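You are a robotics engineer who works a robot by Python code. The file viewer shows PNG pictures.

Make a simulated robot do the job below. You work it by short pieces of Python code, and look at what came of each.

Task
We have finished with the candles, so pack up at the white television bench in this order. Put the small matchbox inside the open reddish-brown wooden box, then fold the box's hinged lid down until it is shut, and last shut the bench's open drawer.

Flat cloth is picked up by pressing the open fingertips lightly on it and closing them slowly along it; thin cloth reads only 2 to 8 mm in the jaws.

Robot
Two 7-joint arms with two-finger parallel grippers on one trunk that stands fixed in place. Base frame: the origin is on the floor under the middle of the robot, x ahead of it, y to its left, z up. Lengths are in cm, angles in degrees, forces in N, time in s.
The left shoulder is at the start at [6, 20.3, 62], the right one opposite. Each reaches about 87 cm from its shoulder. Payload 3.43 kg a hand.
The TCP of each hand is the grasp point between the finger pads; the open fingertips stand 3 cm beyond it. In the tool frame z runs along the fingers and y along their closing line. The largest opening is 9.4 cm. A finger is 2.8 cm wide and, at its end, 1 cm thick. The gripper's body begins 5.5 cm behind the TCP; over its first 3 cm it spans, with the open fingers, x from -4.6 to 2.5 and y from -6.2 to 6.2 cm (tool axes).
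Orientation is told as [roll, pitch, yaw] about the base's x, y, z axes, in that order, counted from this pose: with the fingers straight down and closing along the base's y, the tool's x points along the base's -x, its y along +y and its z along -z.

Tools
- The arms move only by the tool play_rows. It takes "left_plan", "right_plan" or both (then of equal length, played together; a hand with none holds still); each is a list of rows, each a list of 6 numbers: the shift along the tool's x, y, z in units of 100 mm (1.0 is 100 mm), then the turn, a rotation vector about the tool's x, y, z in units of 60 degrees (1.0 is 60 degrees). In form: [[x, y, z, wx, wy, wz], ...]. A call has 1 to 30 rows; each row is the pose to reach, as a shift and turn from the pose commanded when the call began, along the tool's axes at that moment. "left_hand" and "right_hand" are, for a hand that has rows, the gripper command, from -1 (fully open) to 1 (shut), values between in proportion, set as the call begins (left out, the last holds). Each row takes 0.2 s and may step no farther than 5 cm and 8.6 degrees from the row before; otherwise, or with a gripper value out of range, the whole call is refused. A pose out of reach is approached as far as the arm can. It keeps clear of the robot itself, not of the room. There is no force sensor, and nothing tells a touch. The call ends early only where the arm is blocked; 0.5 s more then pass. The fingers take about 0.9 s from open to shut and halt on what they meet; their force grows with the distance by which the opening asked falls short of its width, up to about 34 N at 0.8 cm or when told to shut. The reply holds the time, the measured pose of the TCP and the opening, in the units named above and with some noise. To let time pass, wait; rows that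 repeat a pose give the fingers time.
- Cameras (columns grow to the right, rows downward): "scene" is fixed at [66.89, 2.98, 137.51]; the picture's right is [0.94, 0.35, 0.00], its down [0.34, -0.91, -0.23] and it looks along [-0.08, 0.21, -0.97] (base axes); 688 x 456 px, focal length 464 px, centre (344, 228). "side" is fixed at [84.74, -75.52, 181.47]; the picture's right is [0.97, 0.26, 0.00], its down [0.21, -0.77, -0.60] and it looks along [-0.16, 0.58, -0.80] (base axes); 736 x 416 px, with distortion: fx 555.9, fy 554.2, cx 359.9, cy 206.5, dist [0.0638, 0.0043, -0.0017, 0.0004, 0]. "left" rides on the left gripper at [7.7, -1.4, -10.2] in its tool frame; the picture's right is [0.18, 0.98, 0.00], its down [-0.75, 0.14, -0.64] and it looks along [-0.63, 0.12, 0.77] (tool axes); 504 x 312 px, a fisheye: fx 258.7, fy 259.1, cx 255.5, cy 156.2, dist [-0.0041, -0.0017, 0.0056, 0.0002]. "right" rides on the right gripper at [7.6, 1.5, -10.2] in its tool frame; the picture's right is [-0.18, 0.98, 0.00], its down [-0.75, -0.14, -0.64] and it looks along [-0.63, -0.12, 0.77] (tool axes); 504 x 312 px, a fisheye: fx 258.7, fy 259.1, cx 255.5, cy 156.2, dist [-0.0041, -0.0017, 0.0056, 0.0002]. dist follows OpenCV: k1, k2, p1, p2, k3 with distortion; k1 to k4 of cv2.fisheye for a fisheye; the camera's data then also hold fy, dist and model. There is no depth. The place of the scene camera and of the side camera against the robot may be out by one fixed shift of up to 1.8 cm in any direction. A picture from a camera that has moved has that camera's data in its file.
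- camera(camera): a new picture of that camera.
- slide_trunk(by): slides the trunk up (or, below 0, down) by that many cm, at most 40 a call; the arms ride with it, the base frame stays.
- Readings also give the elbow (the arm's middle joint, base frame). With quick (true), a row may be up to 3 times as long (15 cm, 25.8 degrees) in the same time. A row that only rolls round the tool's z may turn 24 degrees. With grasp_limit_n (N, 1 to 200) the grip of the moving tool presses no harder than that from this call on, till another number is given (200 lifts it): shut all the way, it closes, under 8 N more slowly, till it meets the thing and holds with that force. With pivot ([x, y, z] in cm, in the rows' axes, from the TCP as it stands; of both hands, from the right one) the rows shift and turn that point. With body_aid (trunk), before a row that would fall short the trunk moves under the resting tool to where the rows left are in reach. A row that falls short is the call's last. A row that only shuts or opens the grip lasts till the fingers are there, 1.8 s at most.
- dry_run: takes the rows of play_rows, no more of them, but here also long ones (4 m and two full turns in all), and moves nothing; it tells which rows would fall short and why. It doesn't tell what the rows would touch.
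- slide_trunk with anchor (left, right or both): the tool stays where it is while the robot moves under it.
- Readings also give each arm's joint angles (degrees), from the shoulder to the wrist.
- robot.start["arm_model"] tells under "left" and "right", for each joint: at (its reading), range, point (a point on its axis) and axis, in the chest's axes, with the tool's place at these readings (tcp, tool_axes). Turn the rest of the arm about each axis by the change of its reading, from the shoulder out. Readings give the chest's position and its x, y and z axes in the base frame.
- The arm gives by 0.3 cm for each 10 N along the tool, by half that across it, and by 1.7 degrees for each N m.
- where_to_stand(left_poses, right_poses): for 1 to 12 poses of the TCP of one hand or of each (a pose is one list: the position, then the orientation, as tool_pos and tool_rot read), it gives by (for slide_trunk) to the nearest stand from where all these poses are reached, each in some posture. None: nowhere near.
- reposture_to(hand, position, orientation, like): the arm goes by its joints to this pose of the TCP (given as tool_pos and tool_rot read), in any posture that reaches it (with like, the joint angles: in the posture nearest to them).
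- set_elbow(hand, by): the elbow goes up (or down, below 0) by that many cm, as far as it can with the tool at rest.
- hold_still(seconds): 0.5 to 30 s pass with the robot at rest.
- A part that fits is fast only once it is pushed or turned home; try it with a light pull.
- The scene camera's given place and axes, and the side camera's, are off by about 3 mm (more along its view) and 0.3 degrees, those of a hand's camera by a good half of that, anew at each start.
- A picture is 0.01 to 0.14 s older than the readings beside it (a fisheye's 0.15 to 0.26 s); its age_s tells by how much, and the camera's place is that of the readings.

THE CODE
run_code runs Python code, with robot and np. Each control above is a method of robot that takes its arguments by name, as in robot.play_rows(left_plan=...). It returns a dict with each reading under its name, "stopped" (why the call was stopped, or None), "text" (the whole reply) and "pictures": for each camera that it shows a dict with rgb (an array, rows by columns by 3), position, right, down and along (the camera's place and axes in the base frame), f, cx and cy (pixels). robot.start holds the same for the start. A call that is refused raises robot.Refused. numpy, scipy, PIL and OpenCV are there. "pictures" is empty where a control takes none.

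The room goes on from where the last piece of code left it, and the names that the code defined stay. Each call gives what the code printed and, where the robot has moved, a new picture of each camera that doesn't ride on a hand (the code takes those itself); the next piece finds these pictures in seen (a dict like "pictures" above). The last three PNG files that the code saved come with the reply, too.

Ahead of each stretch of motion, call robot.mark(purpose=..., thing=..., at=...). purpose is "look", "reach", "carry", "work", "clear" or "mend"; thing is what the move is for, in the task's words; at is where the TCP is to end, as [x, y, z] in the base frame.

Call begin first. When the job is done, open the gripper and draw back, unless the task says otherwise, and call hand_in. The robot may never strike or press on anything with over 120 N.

Request:
begin()

```text
The code runs in /workdir/runs/start0.
t: 0.0
left_tool_pos: [34.53, 29.14, 83.11]
left_tool_rot: [0.0, 0.0, -0.1]
left_opening: 9.4
left_joint angles: [10.0, -9.9, 18.0, 91.8, -17.1, 99.9, 5.0]
left_elbow: [3.97, 30.64, 94.8]
right_tool_pos: [44.82, -4.07, 78.59]
right_tool_rot: [0.0, 0.0, 0.2]
right_opening: 9.4
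right_joint angles: [-63.4, 25.5, -41.0, 77.1, -1.8, 91.4, 24.1]
right_elbow: [15.95, -17.05, 94.93]
trunk travel left (down, up): [-17.5, 7.5]
chest position: [0.1, 0.0, 61.83]
chest axes: [[1.0, 0.0002, -0.0016], [-0.0002, 1.0, -0.0008], [0.0016, 0.0008, 1.0]]
at 0 s; pictures: scene, side
```

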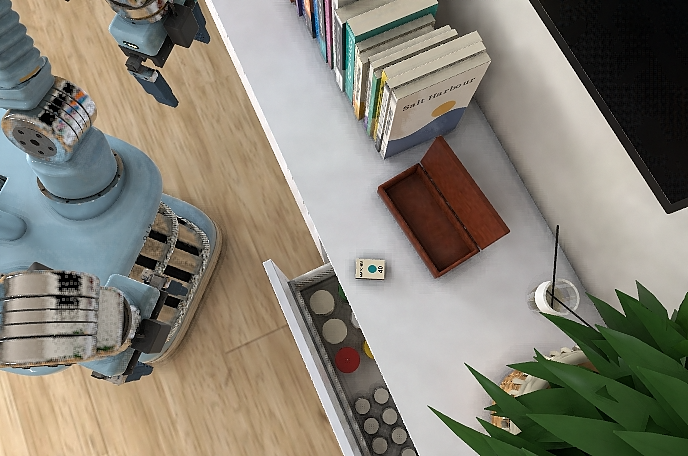

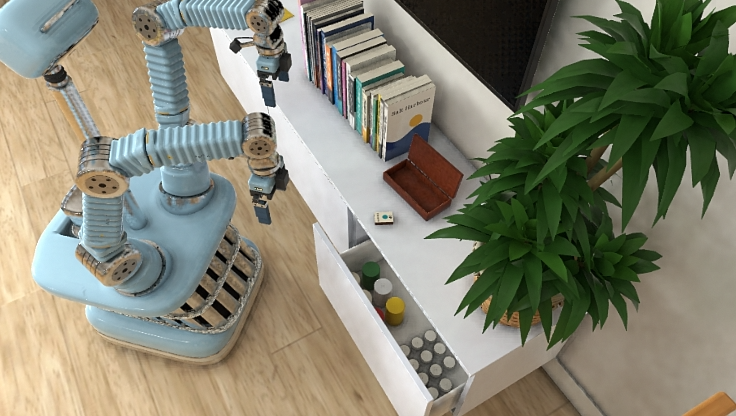

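```python
import cv2, os
from PIL import Image
print(os.getcwd())
print(robot.start.keys())
for k,v in robot.start['pictures'].items():
    print(k,{a:(b if a!='rgb' else b.shape) for a,b in v.items()})
print(robot.start['arm_model'])
def crop(img,x0,y0,x1,y1,s,name):
    im=Image.fromarray(img[y0:y1,x0:x1]).resize(((x1-x0)*s,(y1-y0)*s),Image.BICUBIC); im.save(name)
P0=robot.start['pictures']
crop(P0['scene']['rgb'],330,120,530,300,5,'a.png')
crop(P0['side']['rgb'],350,120,490,250,7,'b.png')
crop(P0['side']['rgb'],290,190,500,416,4,'c.png')
```

```text
/workdir/runs/start0
dict_keys(['stopped', 'text', 't', 'left_tool_pos', 'left_tool_rot', 'left_opening', 'left_joint angles', 'left_elbow', 'right_tool_pos', 'right_tool_rot', 'right_opening', 'right_joint angles', 'right_elbow', 'trunk travel left (down, up)', 'chest position', 'chest axes', 'pictures', 'arm_model'])
scene {'position': array([ 66.89,   2.98, 137.51]), 'right': array([0.936, 0.352, 0.   ]), 'down': array([ 0.3427, -0.9113, -0.2281]), 'along': array([-0.0803,  0.2135, -0.9736]), 'f': 464.2, 'cx': 344.0, 'cy': 228.0, 'age_s': 0.026, 'rgb': (456, 688, 3)}
right {'position': array([37.41, -2.73, 89.01]), 'right': array([1.818e-01, 9.833e-01, 2.000e-04]), 'down': array([ 0.7531, -0.1394,  0.6429]), 'along': array([ 0.6323, -0.1167, -0.766 ]), 'f': 258.7, 'cx': 255.5, 'cy': 156.2, 'fy': 259.1, 'dist': array([-0.0041, -0.0017,  0.0056,  0.0002]), 'model': 'fisheye', 'age_s': 0.204, 'rgb': (312, 504, 3)}
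left {'position': array([26.93, 27.72, 93.22]), 'right': array([-1.851e-01,  9.828e-01, -4.000e-04]), 'down': array([0.754 , 0.1423, 0.6413]), 'along': array([ 0.6303,  0.1183, -0.7673]), 'f': 258.7, 'cx': 255.5, 'cy': 156.2, 'fy': 259.1, 'dist': array([-0.0041, -0.0017,  0.0056,  0.0002]), 'model': 'fisheye', 'age_s': 0.169, 'rgb': (312, 504, 3)}
side {'position': array([ 84.74, -75.52, 181.47]), 'right': array([0.9661, 0.2581, 0.    ]), 'down': array([ 0.2061, -0.7717, -0.6017]), 'along': array([-0.1553,  0.5813, -0.7987]), 'f': 555.9, 'cx': 359.9, 'cy': 206.5, 'fy': 554.2, 'dist': array([ 0.0638,  0.0043, -0.0017,  0.0004,  0.    ]), 'model': 'radial', 'age_s': 0.044, 'rgb': (416, 736, 3)}
{'left': {'at': [10.02, -9.86, 17.98, 91.8, -17.1, 99.86, 5.03], 'range': [[-129.0, 129.0], [-84.0, 118.0], [-147.0, 147.0], [2.0, 147.0], [-164.0, 164.0], [-115.0, 115.0], [-172.0, 172.0]], 'point': [[5.92, 14.69, -15.08], [5.9, 20.23, 0.13], [4.15, 23.42, 9.77], [3.62, 30.56, 32.99], [13.06, 30.8, 38.18], [34.19, 28.94, 41.92], [34.21, 28.95, 34.92]], 'axis': [[-0.0016, 0.3422, 0.9397], [-0.1734, 0.9253, -0.3372], [0.1702, -0.3091, -0.9357], [0.1346, 0.9479, -0.2887], [-0.9811, 0.0864, -0.1735], [0.0876, 0.9962, 0.0009], [-0.0023, -0.0007, 1.0]], 'slides': [False, False, False, False, False, False, False], 'tcp': [34.24, 28.96, 21.42], 'tool_axes': [[-1.0, -0.0001, -0.0023], [-0.0001, 1.0, 0.0007], [0.0023, 0.0007, -1.0]]}, 'right': {'at': [-63.43, 25.54, -41.02, 77.1, -1.83, 91.42, 24.11], 'range': [[-129.0, 129.0], [-84.0, 118.0], [-147.0, 147.0], [2.0, 147.0], [-164.0, 164.0], [-115.0, 115.0], [-172.0, 172.0]], 'point': [[5.92, -14.77, -15.1], [5.9, -20.33, 0.1], [7.87, -19.79, 10.19], [15.72, -17.05, 33.02], [24.92, -13.05, 36.96], [44.57, -4.24, 37.56], [44.59, -4.23, 30.56]],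 'axis': [[0.0015, 0.3436, -0.9391], [-0.8947, 0.4201, 0.1522], [0.1913, 0.0521, 0.9802], [-0.4099, 0.9116, 0.0315], [0.9121, 0.4091, 0.028], [-0.4093, 0.9124, -0.0005], [0.0031, 0.0008, -1.0]], 'slides': [False, False, False, False, False, False, False], 'tcp': [44.63, -4.22, 17.06], 'tool_axes': [[-1.0, -0.0008, -0.0031], [-0.0008, 1.0, 0.0008], [0.0031, 0.0008, -1.0]]}}
at 0 s; pictures: a.png, b.png, c.png
```

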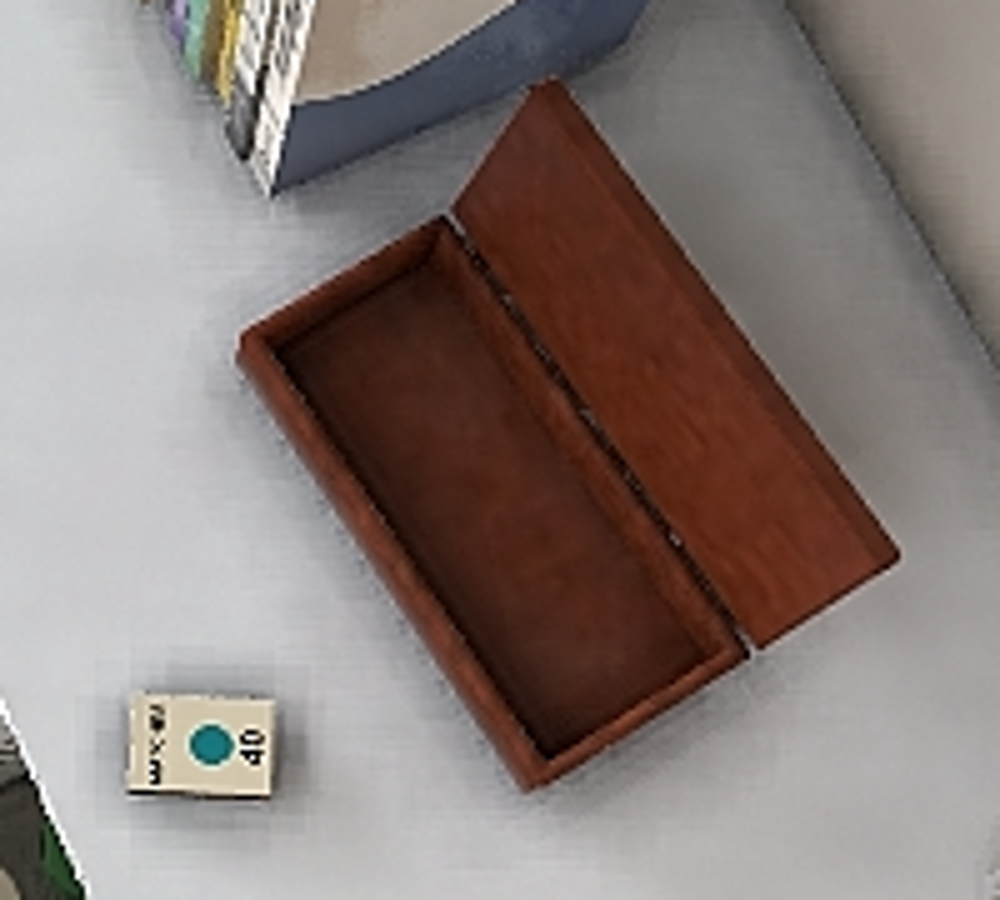

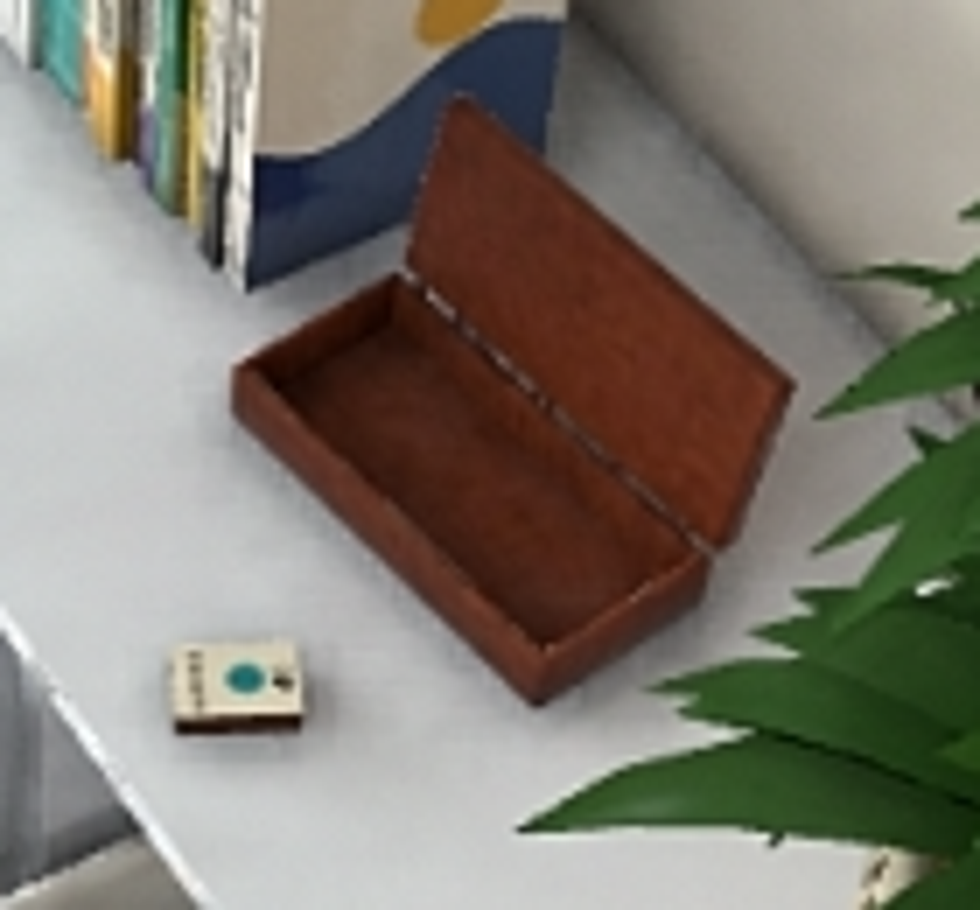

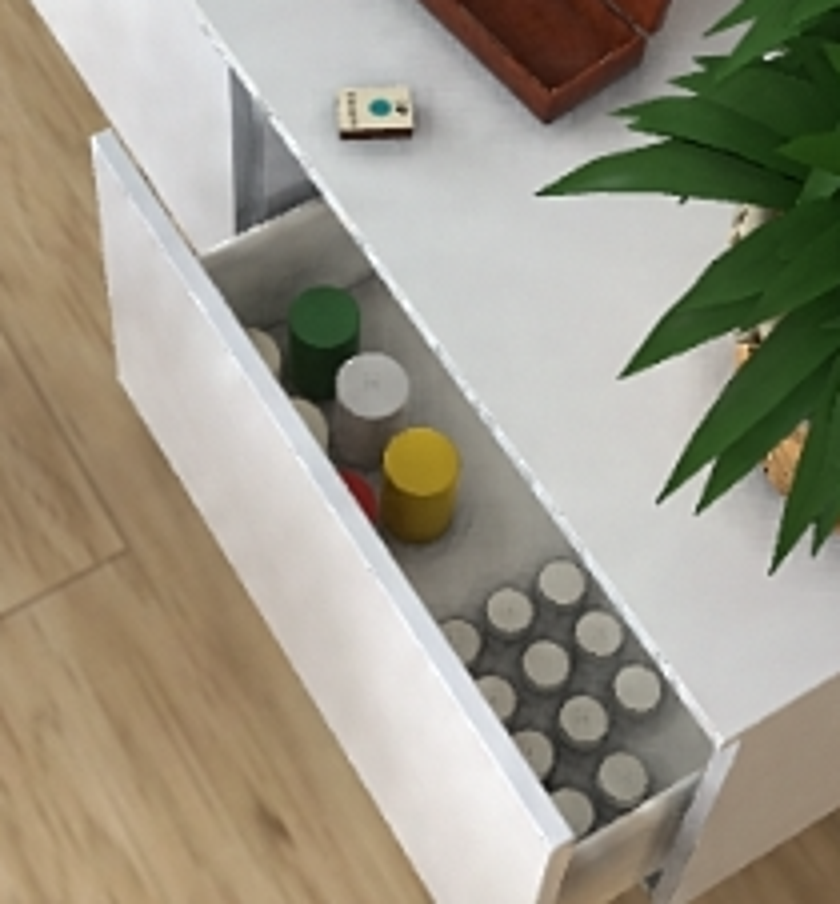

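```python
def ray(c,u,v):
    f=c['f'];fy=c.get('fy',f)
    K=np.array([[f,0,c['cx']],[0,fy,c['cy']],[0,0,1.]])
    p=np.array([[[u,v]]],float)
    m=c.get('model')
    if m=='fisheye': x,y=cv2.fisheye.undistortPoints(p,K,np.array(c['dist'],float))[0,0]
    elif m: x,y=cv2.undistortPoints(p,K,np.array(c['dist'],float))[0,0]
    else: x,y=(u-c['cx'])/f,(v-c['cy'])/fy
    d=x*np.array(c['right'])+y*np.array(c['down'])+np.array(c['along'])
    return np.array(c['position'],float),d/np.linalg.norm(d)
def proj(c,P):
    P=np.atleast_2d(np.array(P,float))-c['position']
    Q=np.stack([P@c['right'],P@c['down'],P@c['along']],1)
    f=c['f'];fy=c.get('fy',f)
    K=np.array([[f,0,c['cx']],[0,fy,c['cy']],[0,0,1.]])
    m=c.get('model')
    if m=='fisheye': return cv2.fisheye.projectPoints(Q[None],np.zeros(3),np.zeros(3),K,np.array(c['dist'],float))[0][0]
    return cv2.projectPoints(Q,np.zeros(3),np.zeros(3),K,np.array(c['dist'],float) if m else np.zeros(5))[0][:,0]
def tri(*obs):
    A=np.zeros((3,3));b=np.zeros(3);rs=[]
    for c,u,v in obs:
        o,d=ray(c,u,v);M=np.eye(3)-np.outer(d,d);A+=M;b+=M@o;rs.append((o,M))
    p=np.linalg.solve(A,b)
    return p,[round(float(np.linalg.norm(M@(p-o))),2) for o,M in rs]
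def onz(c,u,v,z):
    o,d=ray(c,u,v);return o+d*(z-o[2])/d[2]
def cp(x0,y0,s):
    return lambda u,v:(x0+(u+.5)/s-.5,y0+(v+.5)/s-.5)
np.set_printoptions(precision=2,suppress=True)
A=cp(330,120,5);B=cp(350,120,7)
S,D=P0['scene'],P0['side']
pts={'box FL top':((246,334),(240,368)),'box FR top':((541,777),(541,662)),'box BR top':((748,653),(712,555)),'box BL top':((444,215),(398,273)),
'lid L':((545,80),(458,94)),'lid R':((900,553),(794,384)),'box FR bot':((528,792),(537,706)),'mb dot':((212,745),(245,678)),'mb1':((132,693),(171,646)),'mb2':((276,700),(301,642)),'mb3':((272,793),(304,713)),'mb4':((128,790),(173,720)),'book':((272,194),(247,290))}
for k,(a,b) in pts.items(): print(k,*tri((S,*A(*a)),(D,*B(*b))))
crop(P0['right']['rgb'],0,0,504,312,2,'a.png')
crop(P0['left']['rgb'],0,0,504,312,2,'b.png')
crop(P0['scene']['rgb'],240,220,480,456,4,'c.png')
```

```text
box FL top [63.53 30.92 54.81] [0.19, 0.19]
box FR top [78.94 19.02 54.6 ] [0.12, 0.12]
box BR top [84.61 25.94 54.86] [0.21, 0.21]
box BL top [68.92 38.07 54.71] [0.15, 0.15]
lid L [70.4  39.84 64.35] [0.19, 0.19]
lid R [86.41 28.5  63.38] [0.12, 0.12]
box FR bot [79.07 18.87 51.79] [0.12, 0.12]
mb dot [67.47 16.14 53.29] [0.06, 0.06]
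mb1 [64.12 16.92 53.3 ] [0.11, 0.11]
mb2 [69.17 18.57 53.17] [0.13, 0.13]
mb3 [70.13 15.31 52.91] [0.07, 0.07]
mb4 [65.13 13.54 53.02] [0.03, 0.03]
book [62.4  37.51 52.34] [0.14, 0.14]
at 0 s; pictures: a.png, b.png, c.png
```

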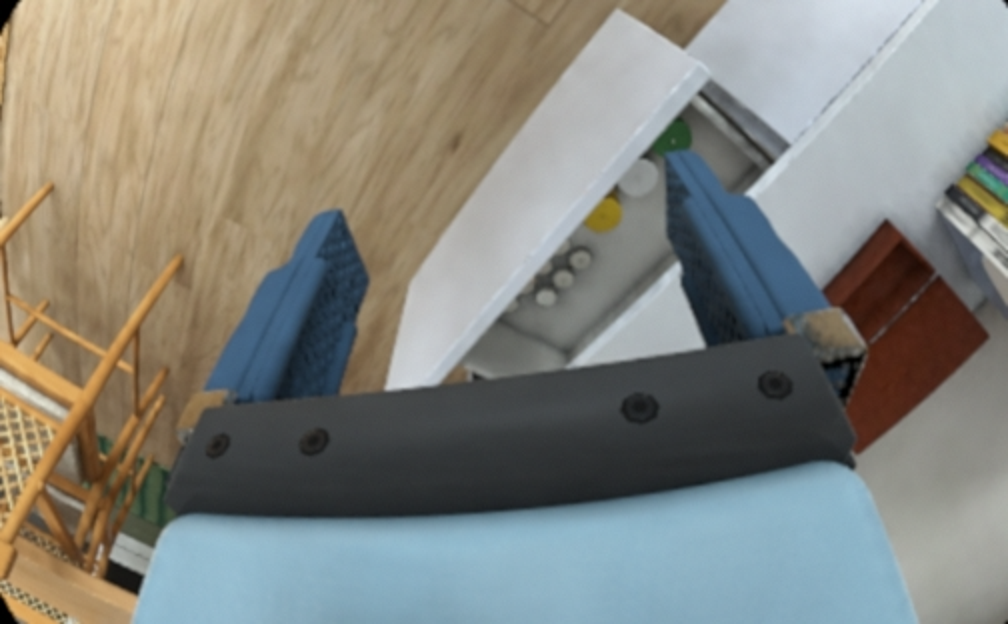

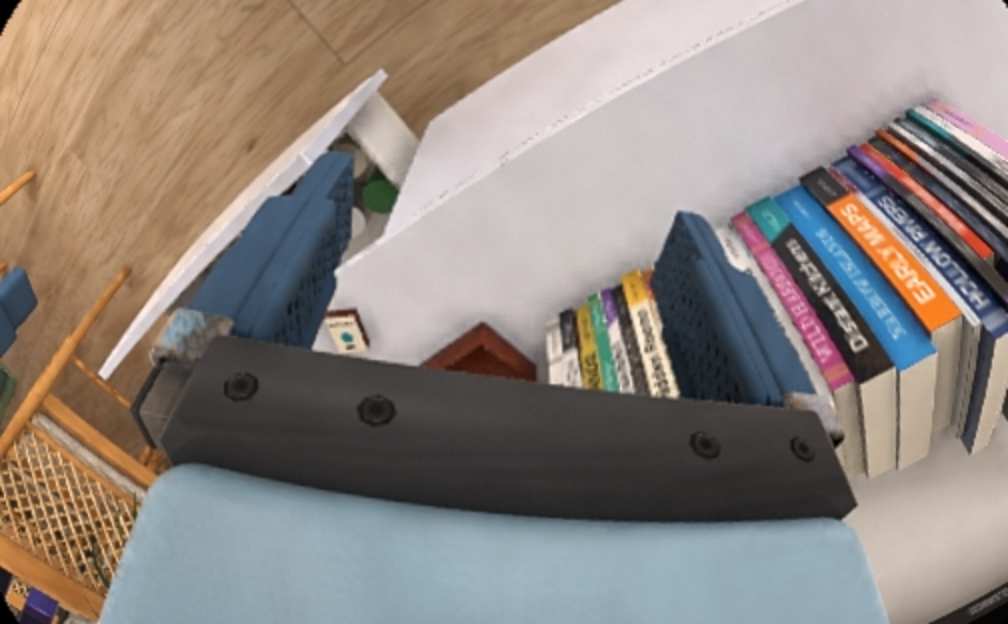

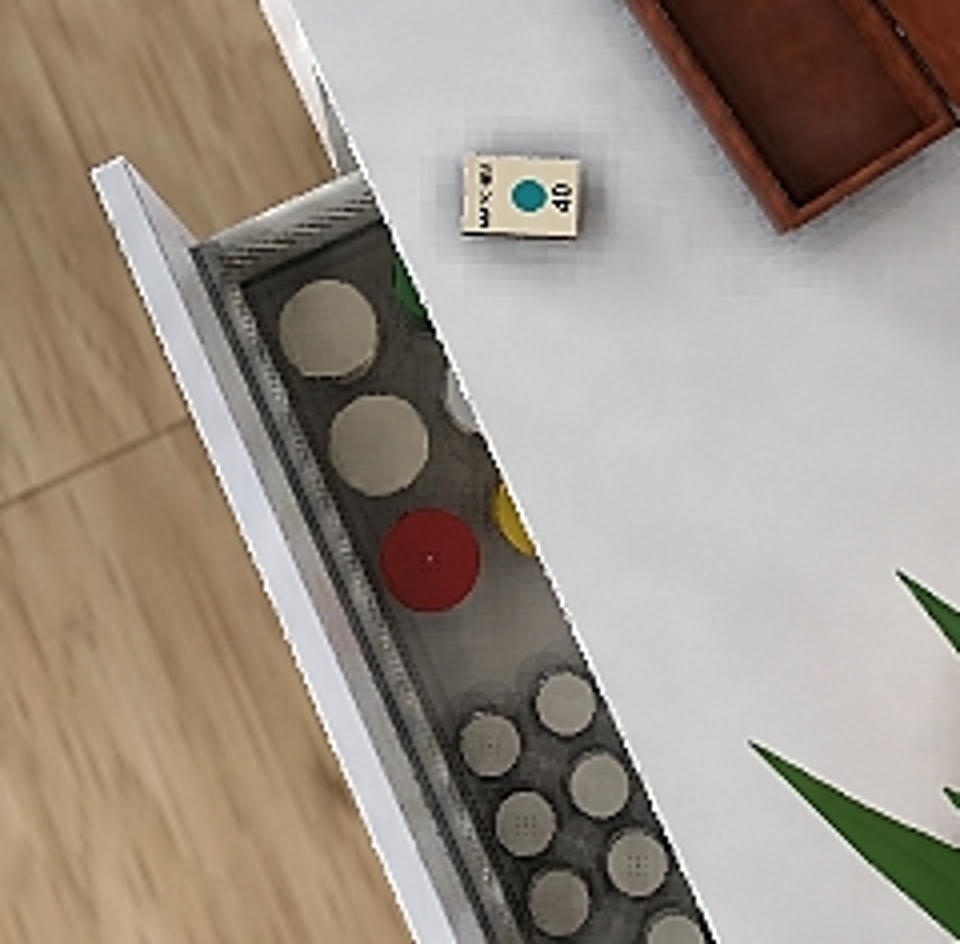

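```python
R0,L0=P0['right'],P0['left']
crop(R0['rgb'],290,0,504,230,5,'a.png')
crop(L0['rgb'],140,20,300,200,6,'b.png')
crop(P0['side']['rgb'],400,300,580,416,6,'c.png')
```

```text
at 0 s; pictures: a.png, b.png, c.png
```

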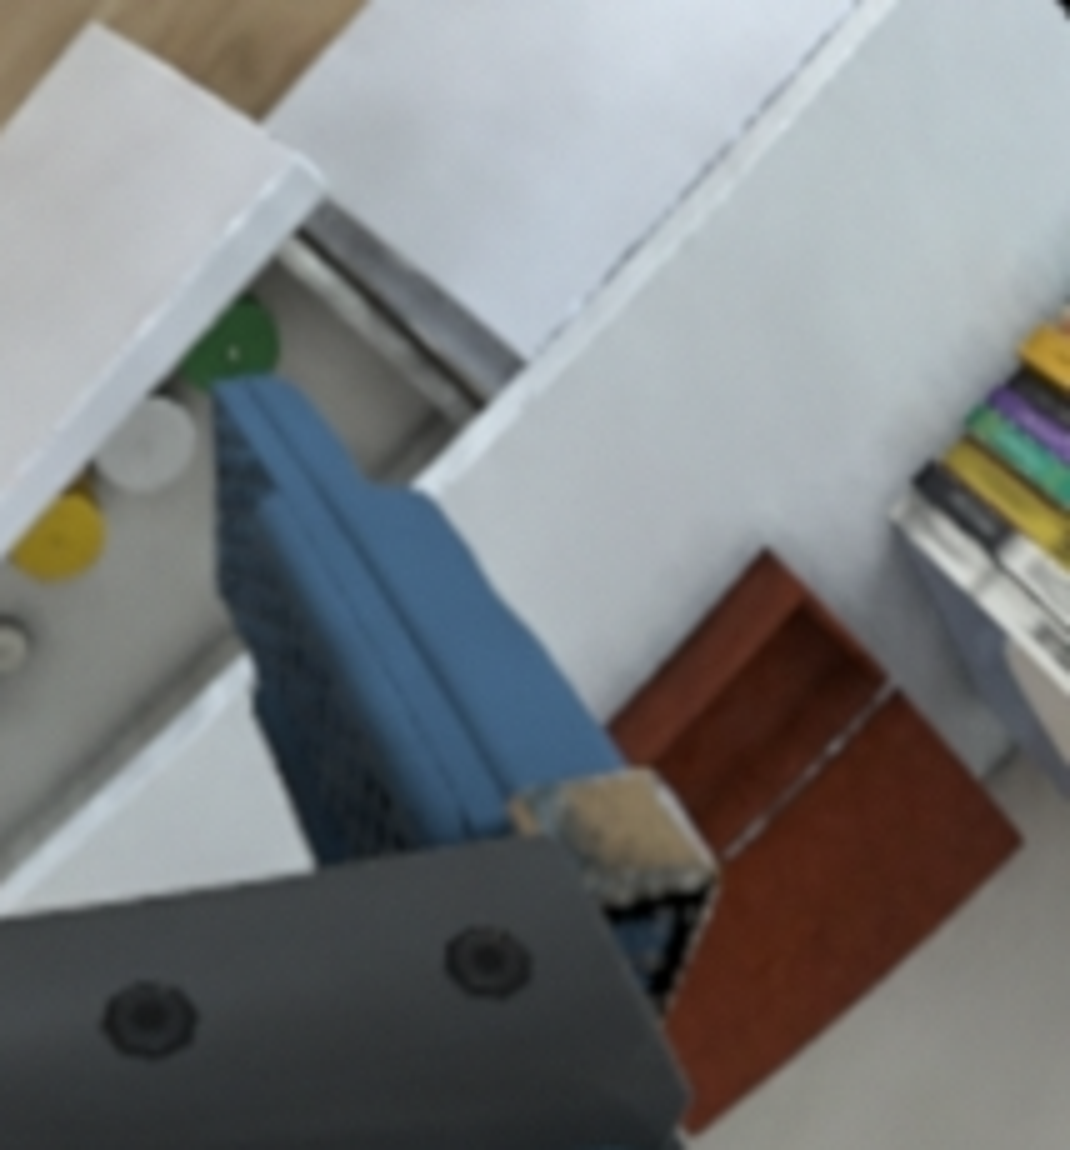

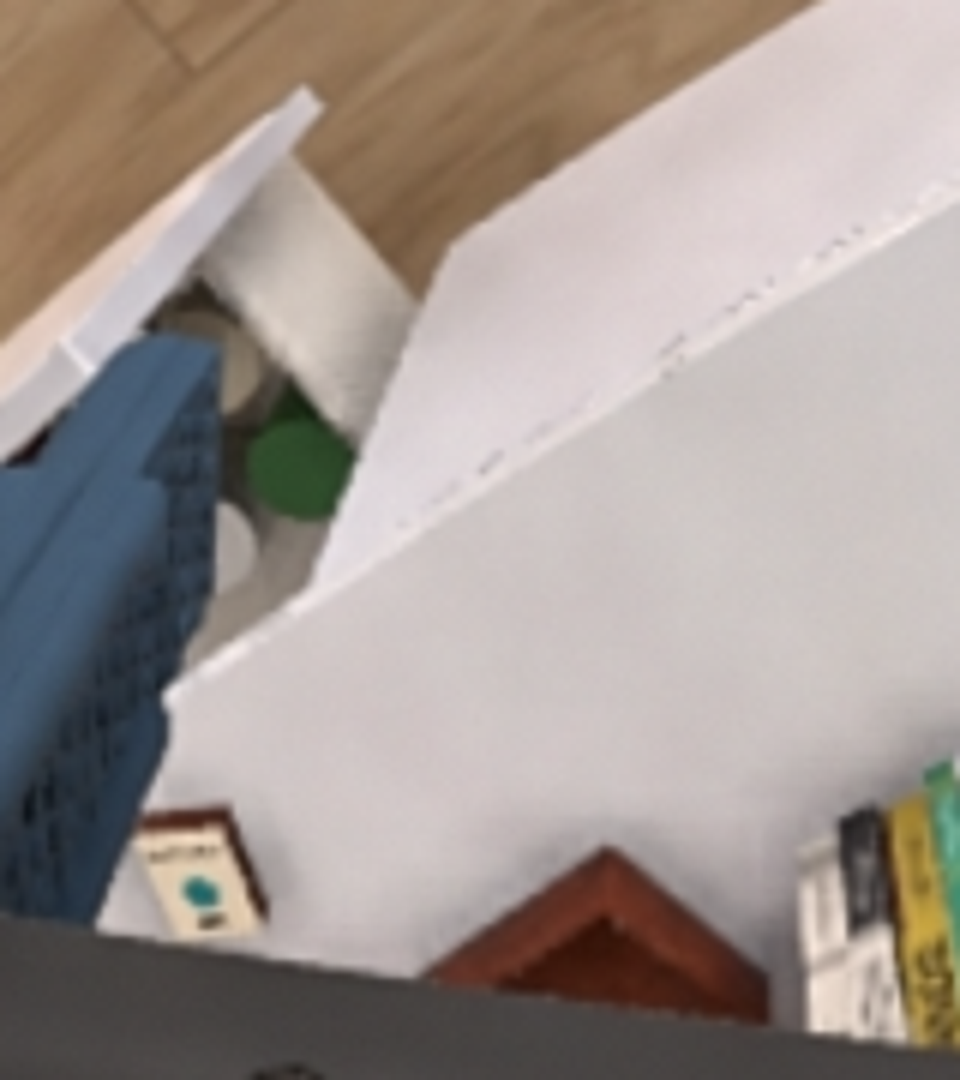

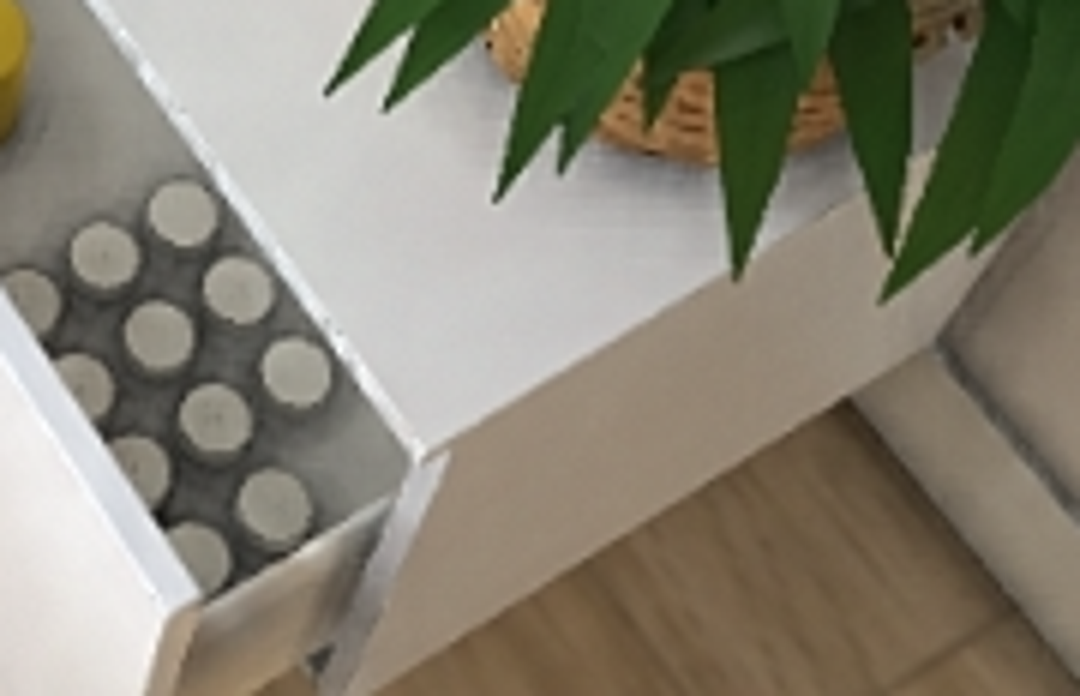

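```python
from scipy.optimize import least_squares
C=cp(240,220,4);E=cp(290,190,4);RR=cp(290,0,5);LL=cp(140,20,6);F=cp(400,300,6)
obs={'dot':{'S':A(212,745),'D':B(245,678),'L':LL(200,891)},
'dr out':{'S':C(92,171),'D':E(92,138),'R':RR(297,152),'L':LL(60,342)},
'dr in':{'S':C(123,156),'D':E(110,129),'R':RR(328,188),'L':LL(88,368)},
'dr bot':{'D':E(118,378),'R':RR(95,22),'L':LL(303,87)},
'FL bot':{'S':A(236,357),'D':B(232,408),'R':RR(766,547),'L':LL(608,846)},
'lidL':{'S':A(545,80),'D':B(458,94),'R':RR(1024,843)},
'book':{'S':A(272,194),'D':B(247,290),'R':RR(892,517),'L':LL(798,850)},
'green':{'D':E(324,317),'R':RR(234,352),'L':LL(303,467)},
'yellow':{'D':E(421,461),'R':RR(58,540)},
'drR':{'D':F(165,620),'L':(52.5,188)}}
cams={'S':S,'D':D,'L':L0,'R':R0}
def shifted(c,s):
    d=dict(c);d['position']=np.array(c['position'])+s;return d
def res(x,pr=False):
    cs=dict(cams);cs['S']=shifted(S,x[:3]);cs['D']=shifted(D,x[:3]+(x[3:] if len(x)>3 else 0))
    r=[]
    for k,o in obs.items():
        p,e=tri(*[(cs[n],*uv) for n,uv in o.items()])
        if pr: print(k,p,e)
        for n,uv in o.items(): r+=list(proj(cs[n],p)[0]-uv)
    if len(x)>3: r+=list(x[3:]*2)
    return np.array(r)
s=least_squares(res,np.zeros(3),loss='soft_l1');print(s.x,s.cost);res(s.x,True)
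s6=least_squares(res,np.zeros(6),loss='soft_l1');print(s6.x,s6.cost);res(s6.x,True)
for k,o in obs.items():
    if 'L' in o and 'R' in o: print(k,tri((L0,*o['L']),(R0,*o['R'])))
```

```text
[ 0.54  0.24 -1.54] 8.803587175635876
dot [68.   16.42 51.65] [0.06, 0.07, 0.02]
dr out [47.98 10.73 48.15] [0.04, 0.19, 0.15, 0.05]
dr in [49.06 11.79 48.17] [0.12, 0.18, 0.15, 0.28]
dr bot [47.91 10.75 12.69] [0.04, 0.1, 0.07]
FL bot [63.88 31.25 50.39] [0.23, 0.11, 0.09, 0.17]
lidL [70.94 40.1  62.77] [0.19, 0.19, 0.02]
book [62.88 38.14 50.42] [0.27, 0.12, 0.15, 0.15]
green [64.88 14.57 23.97] [0.05, 0.18, 0.17]
yellow [75.26  3.72 24.49] [0.1, 0.1]
drR [ 90.03 -30.36  47.9 ] [0.57, 0.57]
[ 0.83  0.06 -0.38 -0.04 -0.5  -0.34] 6.56794276898119
dot [68.19 16.41 51.5 ] [0.06, 0.05, 0.06]
dr out [47.99 10.68 48.07] [0.07, 0.13, 0.12, 0.03]
dr in [49.07 11.75 48.09] [0.1, 0.12, 0.11, 0.26]
dr bot [47.95 10.71 12.41] [0.05, 0.06, 0.1]
FL bot [64.02 31.37 50.25] [0.09, 0.06, 0.07, 0.07]
lidL [71.19 40.49 62.57] [0.08, 0.05, 0.07]
book [63.02 38.31 50.28] [0.09, 0.07, 0.13, 0.07]
green [64.99 14.56 23.73] [0.03, 0.17, 0.14]
yellow [75.45  3.71 24.08] [0.04, 0.04]
drR [ 90.33 -30.67  47.66] [0.6, 0.6]
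dr out (array([47.9 , 10.67, 48.16]), [0.05, 0.05])
dr in (array([49.02, 11.66, 48.06]), [0.17, 0.17])
dr bot (array([47.95, 10.73, 12.48]), [0.07, 0.07])
FL bot (array([64.15, 31.43, 50.09]), [0.03, 0.03])
book (array([62.92, 38.3 , 50.41]), [0.08, 0.08])
green (array([65.05, 14.56, 23.64]), [0.16, 0.16])
at 0 s; pictures: none, as the robot has not moved
```

```python
sS=s6.x[:3];sD=s6.x[:3]+s6.x[3:]
Sc,Dc=shifted(S,sS),shifted(D,sD)
G={}
for k,(a,b) in pts.items():
    G[k],e=tri((Sc,*A(*a)),(Dc,*B(*b)));print(k,G[k],e)
print('bench edge',[onz(Sc,u,v,50.2) for u,v in [(212,0),C(290,0),C(715,943)]],onz(Dc,*F(420,458),50.2))
print('drawer top',[onz(Sc,*C(u,v),48.1) for u,v in [(92,171),(415,943),(123,156),(455,943)]],onz(Dc,*F(165,620),48.1),onz(Dc,*F(198,600),48.1))
print('wall',[onz(Sc,u,v,50.2) for u,v in [A(790,5),A(998,370)]])
print('leaves',tri((Sc,*C(750,742)),(Dc,*E(622,377))),tri((Sc,*C(898,571)),(Dc,*E(537,193))))
print('book top',tri((Sc,393,92),(Dc,384,101)),tri((Sc,491,60),(Dc,435,84)))
crop(S['rgb'],420,200,688,456,4,'a.png')
crop(D['rgb'],400,0,736,350,3,'b.png')
crop(S['rgb'],300,0,560,200,4,'c.png')
```

```text
box FL top [64.21 31.46 52.95] [0.1, 0.1]
box FR top [79.81 19.26 53.04] [0.02, 0.02]
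box BR top [85.54 26.26 53.3 ] [0.06, 0.06]
box BL top [69.67 38.72 52.8 ] [0.04, 0.04]
lid L [71.17 40.58 62.48] [0.06, 0.06]
lid R [87.36 28.85 61.89] [0.06, 0.06]
box FR bot [79.94 19.1  50.22] [0.01, 0.01]
mb dot [68.22 16.37 51.65] [0.03, 0.03]
mb1 [64.82 17.17 51.63] [0.03, 0.03]
mb2 [69.94 18.83 51.52] [0.04, 0.04]
mb3 [70.9  15.52 51.3 ] [0.03, 0.03]
mb4 [65.86 13.73 51.4 ] [0.05, 0.05]
book [63.05 38.19 50.35] [0.05, 0.05]
bench edge [array([15.78, 59.64, 50.2 ]), array([54.2 , 21.49, 50.2 ]), array([ 86.74, -11.1 ,  50.2 ])] [ 98.35 -23.09  50.2 ]
drawer top [array([48.03, 10.61, 48.1 ]), array([ 74.8, -16.1,  48.1]), array([49.15, 11.82, 48.1 ]), array([ 76.45, -15.48,  48.1 ])] [ 89.86 -31.24  48.1 ] [ 90.97 -30.15  48.1 ]
wall [array([79.99, 53.37, 50.2 ]), array([92.04, 41.33, 50.2 ])]
leaves (array([86.87, -2.17, 52.69]), [1.82, 1.82]) (array([83.38,  4.77, 64.49]), [2.73, 2.73])
book top (array([61.94, 38.77, 74.48]), [0.12, 0.12]) (array([74.22, 48.91, 74.76]), [0.07, 0.07])
at 0 s; pictures: a.png, b.png, c.png
```

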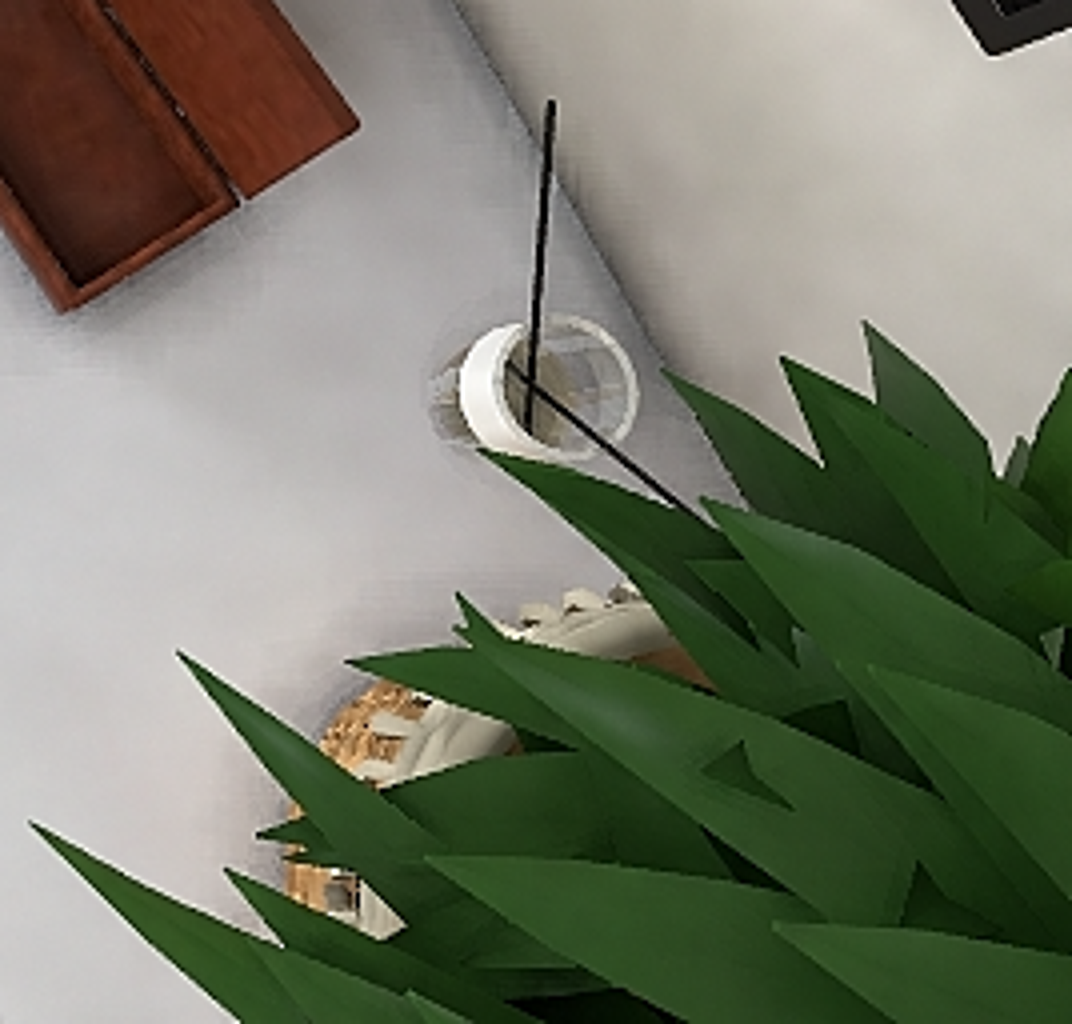

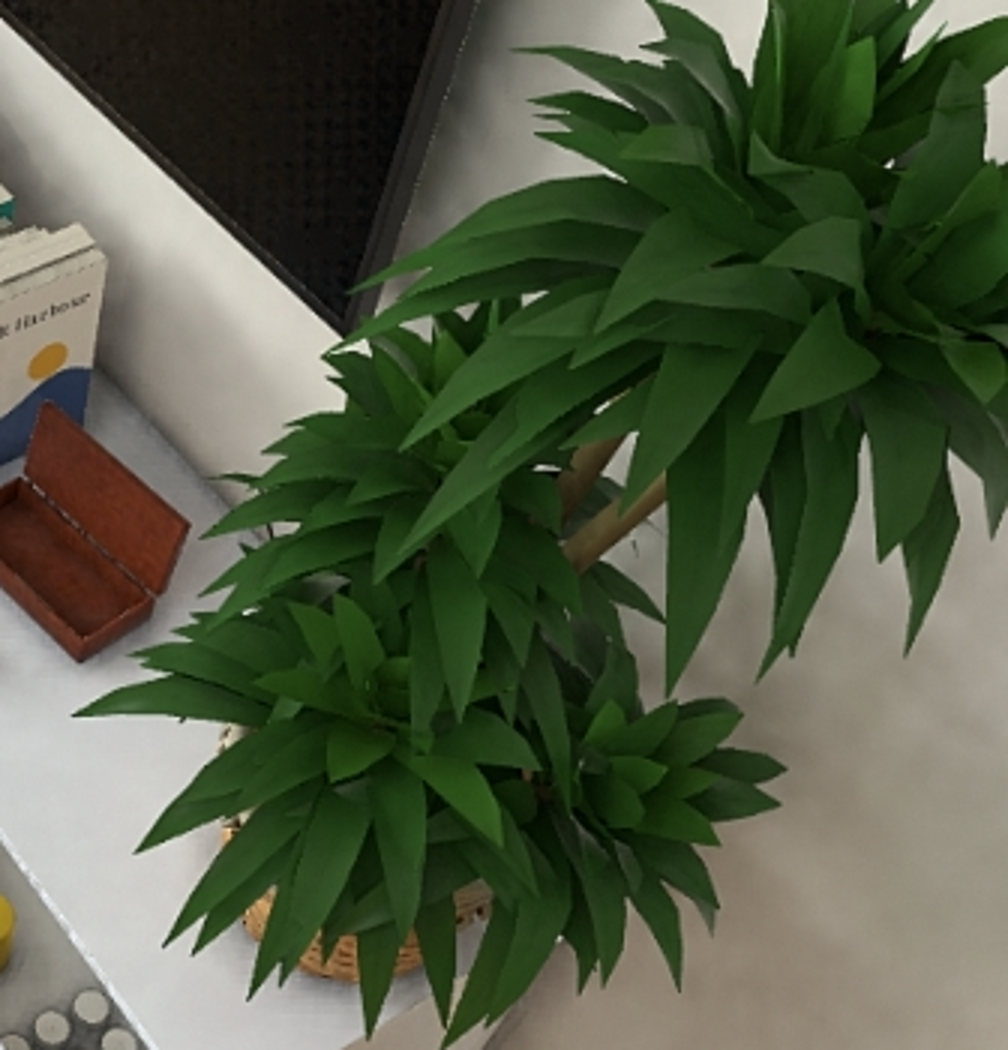

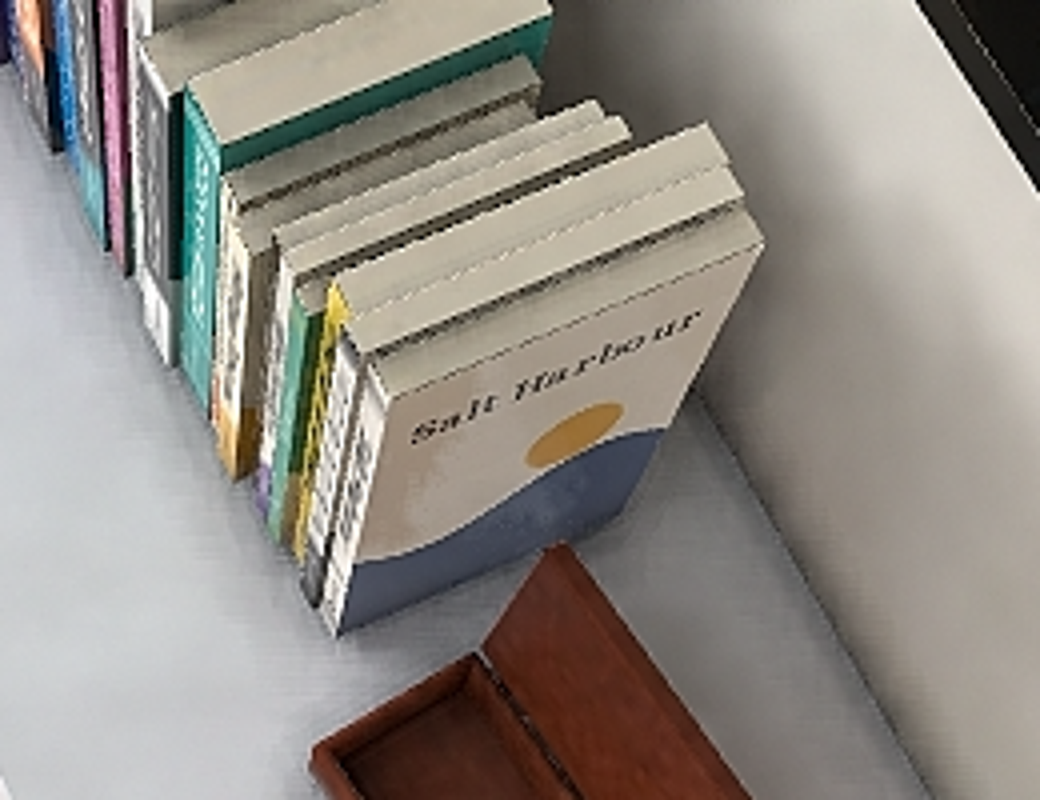

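```python
from scipy.spatial.transform import Rotation as Ro, Slerp
from scipy.interpolate import CubicSpline, PchipInterpolator
RB=np.diag([-1.,1,-1])
def rpy2R(r): return Ro.from_euler('xyz',r,degrees=True).as_matrix()@RB
def R2rpy(R): return Ro.from_matrix(R@RB).as_euler('xyz',degrees=True)
cmd={h:(np.array(robot.start[h+'_tool_pos']),rpy2R(robot.start[h+'_tool_rot'])) for h in('left','right')}
def torows(h,poses,base=None):
    p0,R0_=base or cmd[h]
    return [list(map(float,np.r_[R0_.T@(p-p0)/10,Ro.from_matrix(R0_.T@R).as_rotvec(degrees=True)/60])) for p,R in poses]
def tcp_from_tip(tip,R): return np.array(tip,float)-3*R[:,2]
AM=robot.start['arm_model']
def fk(h,q,chest=np.array([0.1,0,61.83])):
    m=AM[h];T=np.eye(4);ps=[]
    for i in range(7):
        p=np.array(m['point'][i]);a=np.array(m['axis'][i]);a=a/np.linalg.norm(a)
        ps.append(T[:3,:3]@p+T[:3,3]+chest)
        Rr=Ro.from_rotvec(a*np.radians(q[i]-m['at'][i])).as_matrix()
        M=np.eye(4);M[:3,:3]=Rr;M[:3,3]=p-Rr@p;T=T@M
    return T[:3,:3]@np.array(m['tcp'])+T[:3,3]+chest,T[:3,:3]@np.array(m['tool_axes']).T,ps
for e in [2,10,20,30,40,50,60]:
    q=list(AM['left']['at']);q[3]=e;_,_,ps=fk('left',q);print(e,np.linalg.norm(ps[5]-ps[1]))
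tv=(G['box FR top']-G['box FL top']+G['box BR top']-G['box BL top']+G['lid R']-G['lid L']);tv[2]=0;tv/=np.linalg.norm(tv)
nv=np.array([-tv[1],tv[0],0]);ez=np.array([0,0,1.])
bc=(G['box FR top']+G['box FL top']+G['box BR top']+G['box BL top'])/4
yawb=np.degrees(np.arctan2(nv[1],nv[0]));print(bc,tv,nv,yawb)
Rg=rpy2R([0,-18,18.7]);Rp=rpy2R([0,-18,yawb])
def Rlid(phi,side=0):
    return Ro.from_rotvec(-tv*np.radians(-phi)).as_matrix()@Ro.from_rotvec(nv*np.radians(-side)).as_matrix()@rpy2R([0,0,yawb+90])
print(Rlid(30),Rlid(30,10))
hinge=bc+4.6*nv
tests=[(tcp_from_tip([67.9,16.3,58],Rg),Rg),(tcp_from_tip([67.9,16.3,51],Rg),Rg),(tcp_from_tip(bc-3*tv+[0,0,4],Rp),Rp),(tcp_from_tip(bc-3*tv+[0,0,-2],Rp),Rp),(tcp_from_tip(bc-3*tv+[0,0,4],Rp),Rp)]
for phi,sd in[(32,0)]:
    R=Rlid(phi,sd)
    tests+=[(tcp_from_tip(hinge-3*tv+(-0.5)*nv+10.5*ez,R),R),(tcp_from_tip(hinge-3*tv+(1.8)*nv+7*ez,R),R),(tcp_from_tip(hinge-3*tv-9*nv,R),R)]
for p,R in tests: print(p,R2rpy(R),np.linalg.norm(p-20.5*R[:,2]-[6,20.3,62]))
print(robot.dry_run(left_plan=torows('left',tests))['text'])
print('door',tri((R0,*RR(530,360)),(L0,*LL(312,590)),(Dc,*E(230,65))))
print('door bottom',onz(L0,*LL(452,243),12.45))
for a,b in [((428,406),(425,238)),((465,363),(443,218))]: print(tri((Sc,*a),(Dc,*b)))
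```

```text
2 66.12404798464011
10 66.3920180757813
20 66.27283467537251
30 65.6500753736824
40 64.52850285966046
50 62.91669690565135
60 60.826993109324825
[74.81 28.93 53.02] [ 0.79 -0.61  0.  ] [0.61 0.79 0.  ] 52.63165662737942
[[ 0.79 -0.53  0.3 ]
 [-0.61 -0.69  0.4 ]
 [-0.   -0.5  -0.87]] [[ 0.73 -0.53  0.44]
 [-0.67 -0.69  0.29]
 [ 0.15 -0.5  -0.85]]
[67.02 16.   60.85] [  0.  -18.   18.7] 58.344866863698755
[67.02 16.   53.85] [  0.  -18.   18.7] 56.53517396702364
[71.86 30.01 59.88] [  0.   -18.    52.63] 64.57265036453461
[71.86 30.01 53.88] [  0.   -18.    52.63] 63.223112262304085
[71.86 30.01 59.88] [  0.   -18.    52.63] 64.57265036453461
[73.95 32.74 66.07] [-32.    -0.   142.63] 65.10711891061771
[75.34 34.57 62.57] [-32.    -0.   142.63] 65.50978040422736
[68.79 25.99 55.57] [-32.    -0.   142.63] 57.32774187822838
every row is in reach
door (array([56.07, 19.71, 48.28]), [0.07, 0.11, 0.05])
door bottom [55.85 19.73 12.45]
(array([81.45, -1.42, 71.33]), [0.06, 0.06])
(array([84.53,  5.62, 71.07]), [0.09, 0.09])
at 0 s; pictures: scene, side
```

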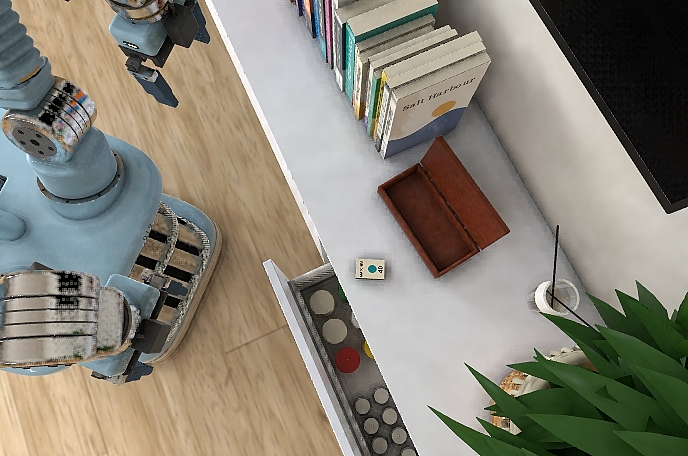

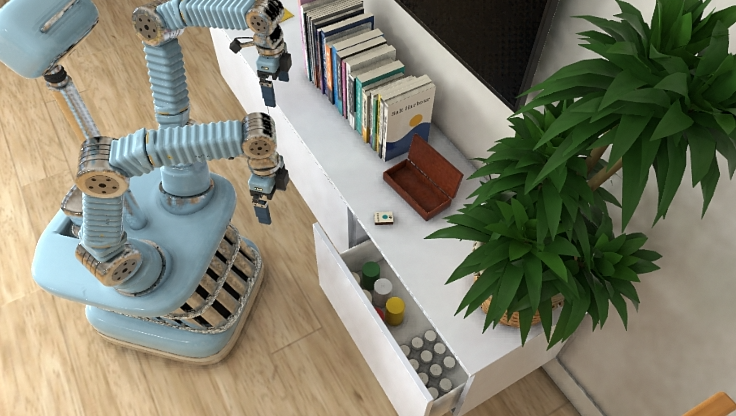

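```python
def path(h,wps,n,start=None,ease=0.7,rw=0.45):
    W=[start or cmd[h]]+list(wps)
    Pp=np.array([w[0] for w in W]);Rr=Ro.from_matrix([w[1] for w in W])
    d=[max(np.linalg.norm(Pp[i+1]-Pp[i]),rw*np.degrees((Rr[i].inv()*Rr[i+1]).magnitude()),1e-3) for i in range(len(W)-1)]
    s=np.r_[0,np.cumsum(d)];s/=s[-1]
    f=PchipInterpolator(s,Pp);sl=Slerp(s,Rr)
    u=np.arange(1,n+1)/n;u=np.clip(ease*(3*u**2-2*u**3)+(1-ease)*u,0,1)
    return [(f(x),sl(x).as_matrix()) for x in u]
def steps(h,poses):
    W=[cmd[h]]+poses
    return max(np.linalg.norm(W[i+1][0]-W[i][0]) for i in range(len(poses))),max(np.degrees(Ro.from_matrix(W[i][1].T@W[i+1][1]).magnitude()) for i in range(len(poses)))
def gc(w): return float(np.clip(1-w/4.7,-1,1))
def play(left=None,right=None,**kw):
    a={}
    if left: a['left_plan']=torows('left',left)
    if right: a['right_plan']=torows('right',right)
    r=robot.play_rows(**a,**kw)
    if left: cmd['left']=left[-1]
    if right: cmd['right']=right[-1]
    print(r['text'])
    for h,p in(('left',left),('right',right)):
        if p: print(h,'aim',p[-1][0],R2rpy(p[-1][1]))
    return r
Rg=rpy2R([0,-20,18.7])
mb=np.array([67.9,16.3,50.2])
hov=tcp_from_tip(mb+[0,0,6.0]-1.2*np.array([np.cos(np.radians(18.7)),np.sin(np.radians(18.7)),0]),Rg)
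mid=np.array([55,19.5,70.])
pl=path('left',[(mid,rpy2R([0,-13,12])),(hov,Rg)],13)
print(steps('left',pl),hov)
robot.mark(purpose='reach',thing='small matchbox',at=[round(float(x),1) for x in hov])
r=play(left=pl,left_hand=gc(6.4))
L1=robot.camera(camera='left')['pictures']['left']
crop(L1['rgb'],0,0,504,312,2,'a.png')
print(proj(L1,[G[k] for k in['mb dot','mb1','mb2','mb3','mb4']]))
```

```text
(np.float64(4.305317982515668), np.float64(2.9571522092664777)) [65.79 15.59 59.02]
t: 3.8
left_tool_pos: [65.81, 15.51, 58.93]
left_tool_rot: [0.1, -19.8, 18.8]
left_opening: 6.36
left_joint angles: [-4.6, 39.9, 13.6, 77.7, -46.3, 58.5, 53.2]
left_elbow: [30.77, 26.09, 85.3]
right_tool_pos: [44.82, -4.11, 78.58]
right_tool_rot: [-0.1, 0.1, 0.2]
right_opening: 9.4
right_joint angles: [-63.6, 25.4, -41.0, 77.2, -1.9, 91.5, 24.2]
right_elbow: [15.66, -17.16, 94.81]
left joints allow a turn about the tool's z of: [230.0, -170.0]
trunk travel left (down, up): [-17.5, 7.5]
chest position: [0.06, -0.01, 61.87]
chest axes: [[1.0, 0.0, -0.0026], [0.0, 1.0, -0.0004], [0.0026, 0.0004, 1.0]]
left aim [65.79 15.59 59.02] [  0.  -20.   18.7]
[[257.05  80.2 ]
 [291.5   54.57]
 [273.   103.62]
 [232.44  93.79]
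 [239.91  41.49]]
at 4 s; pictures: scene, side, a.png
```

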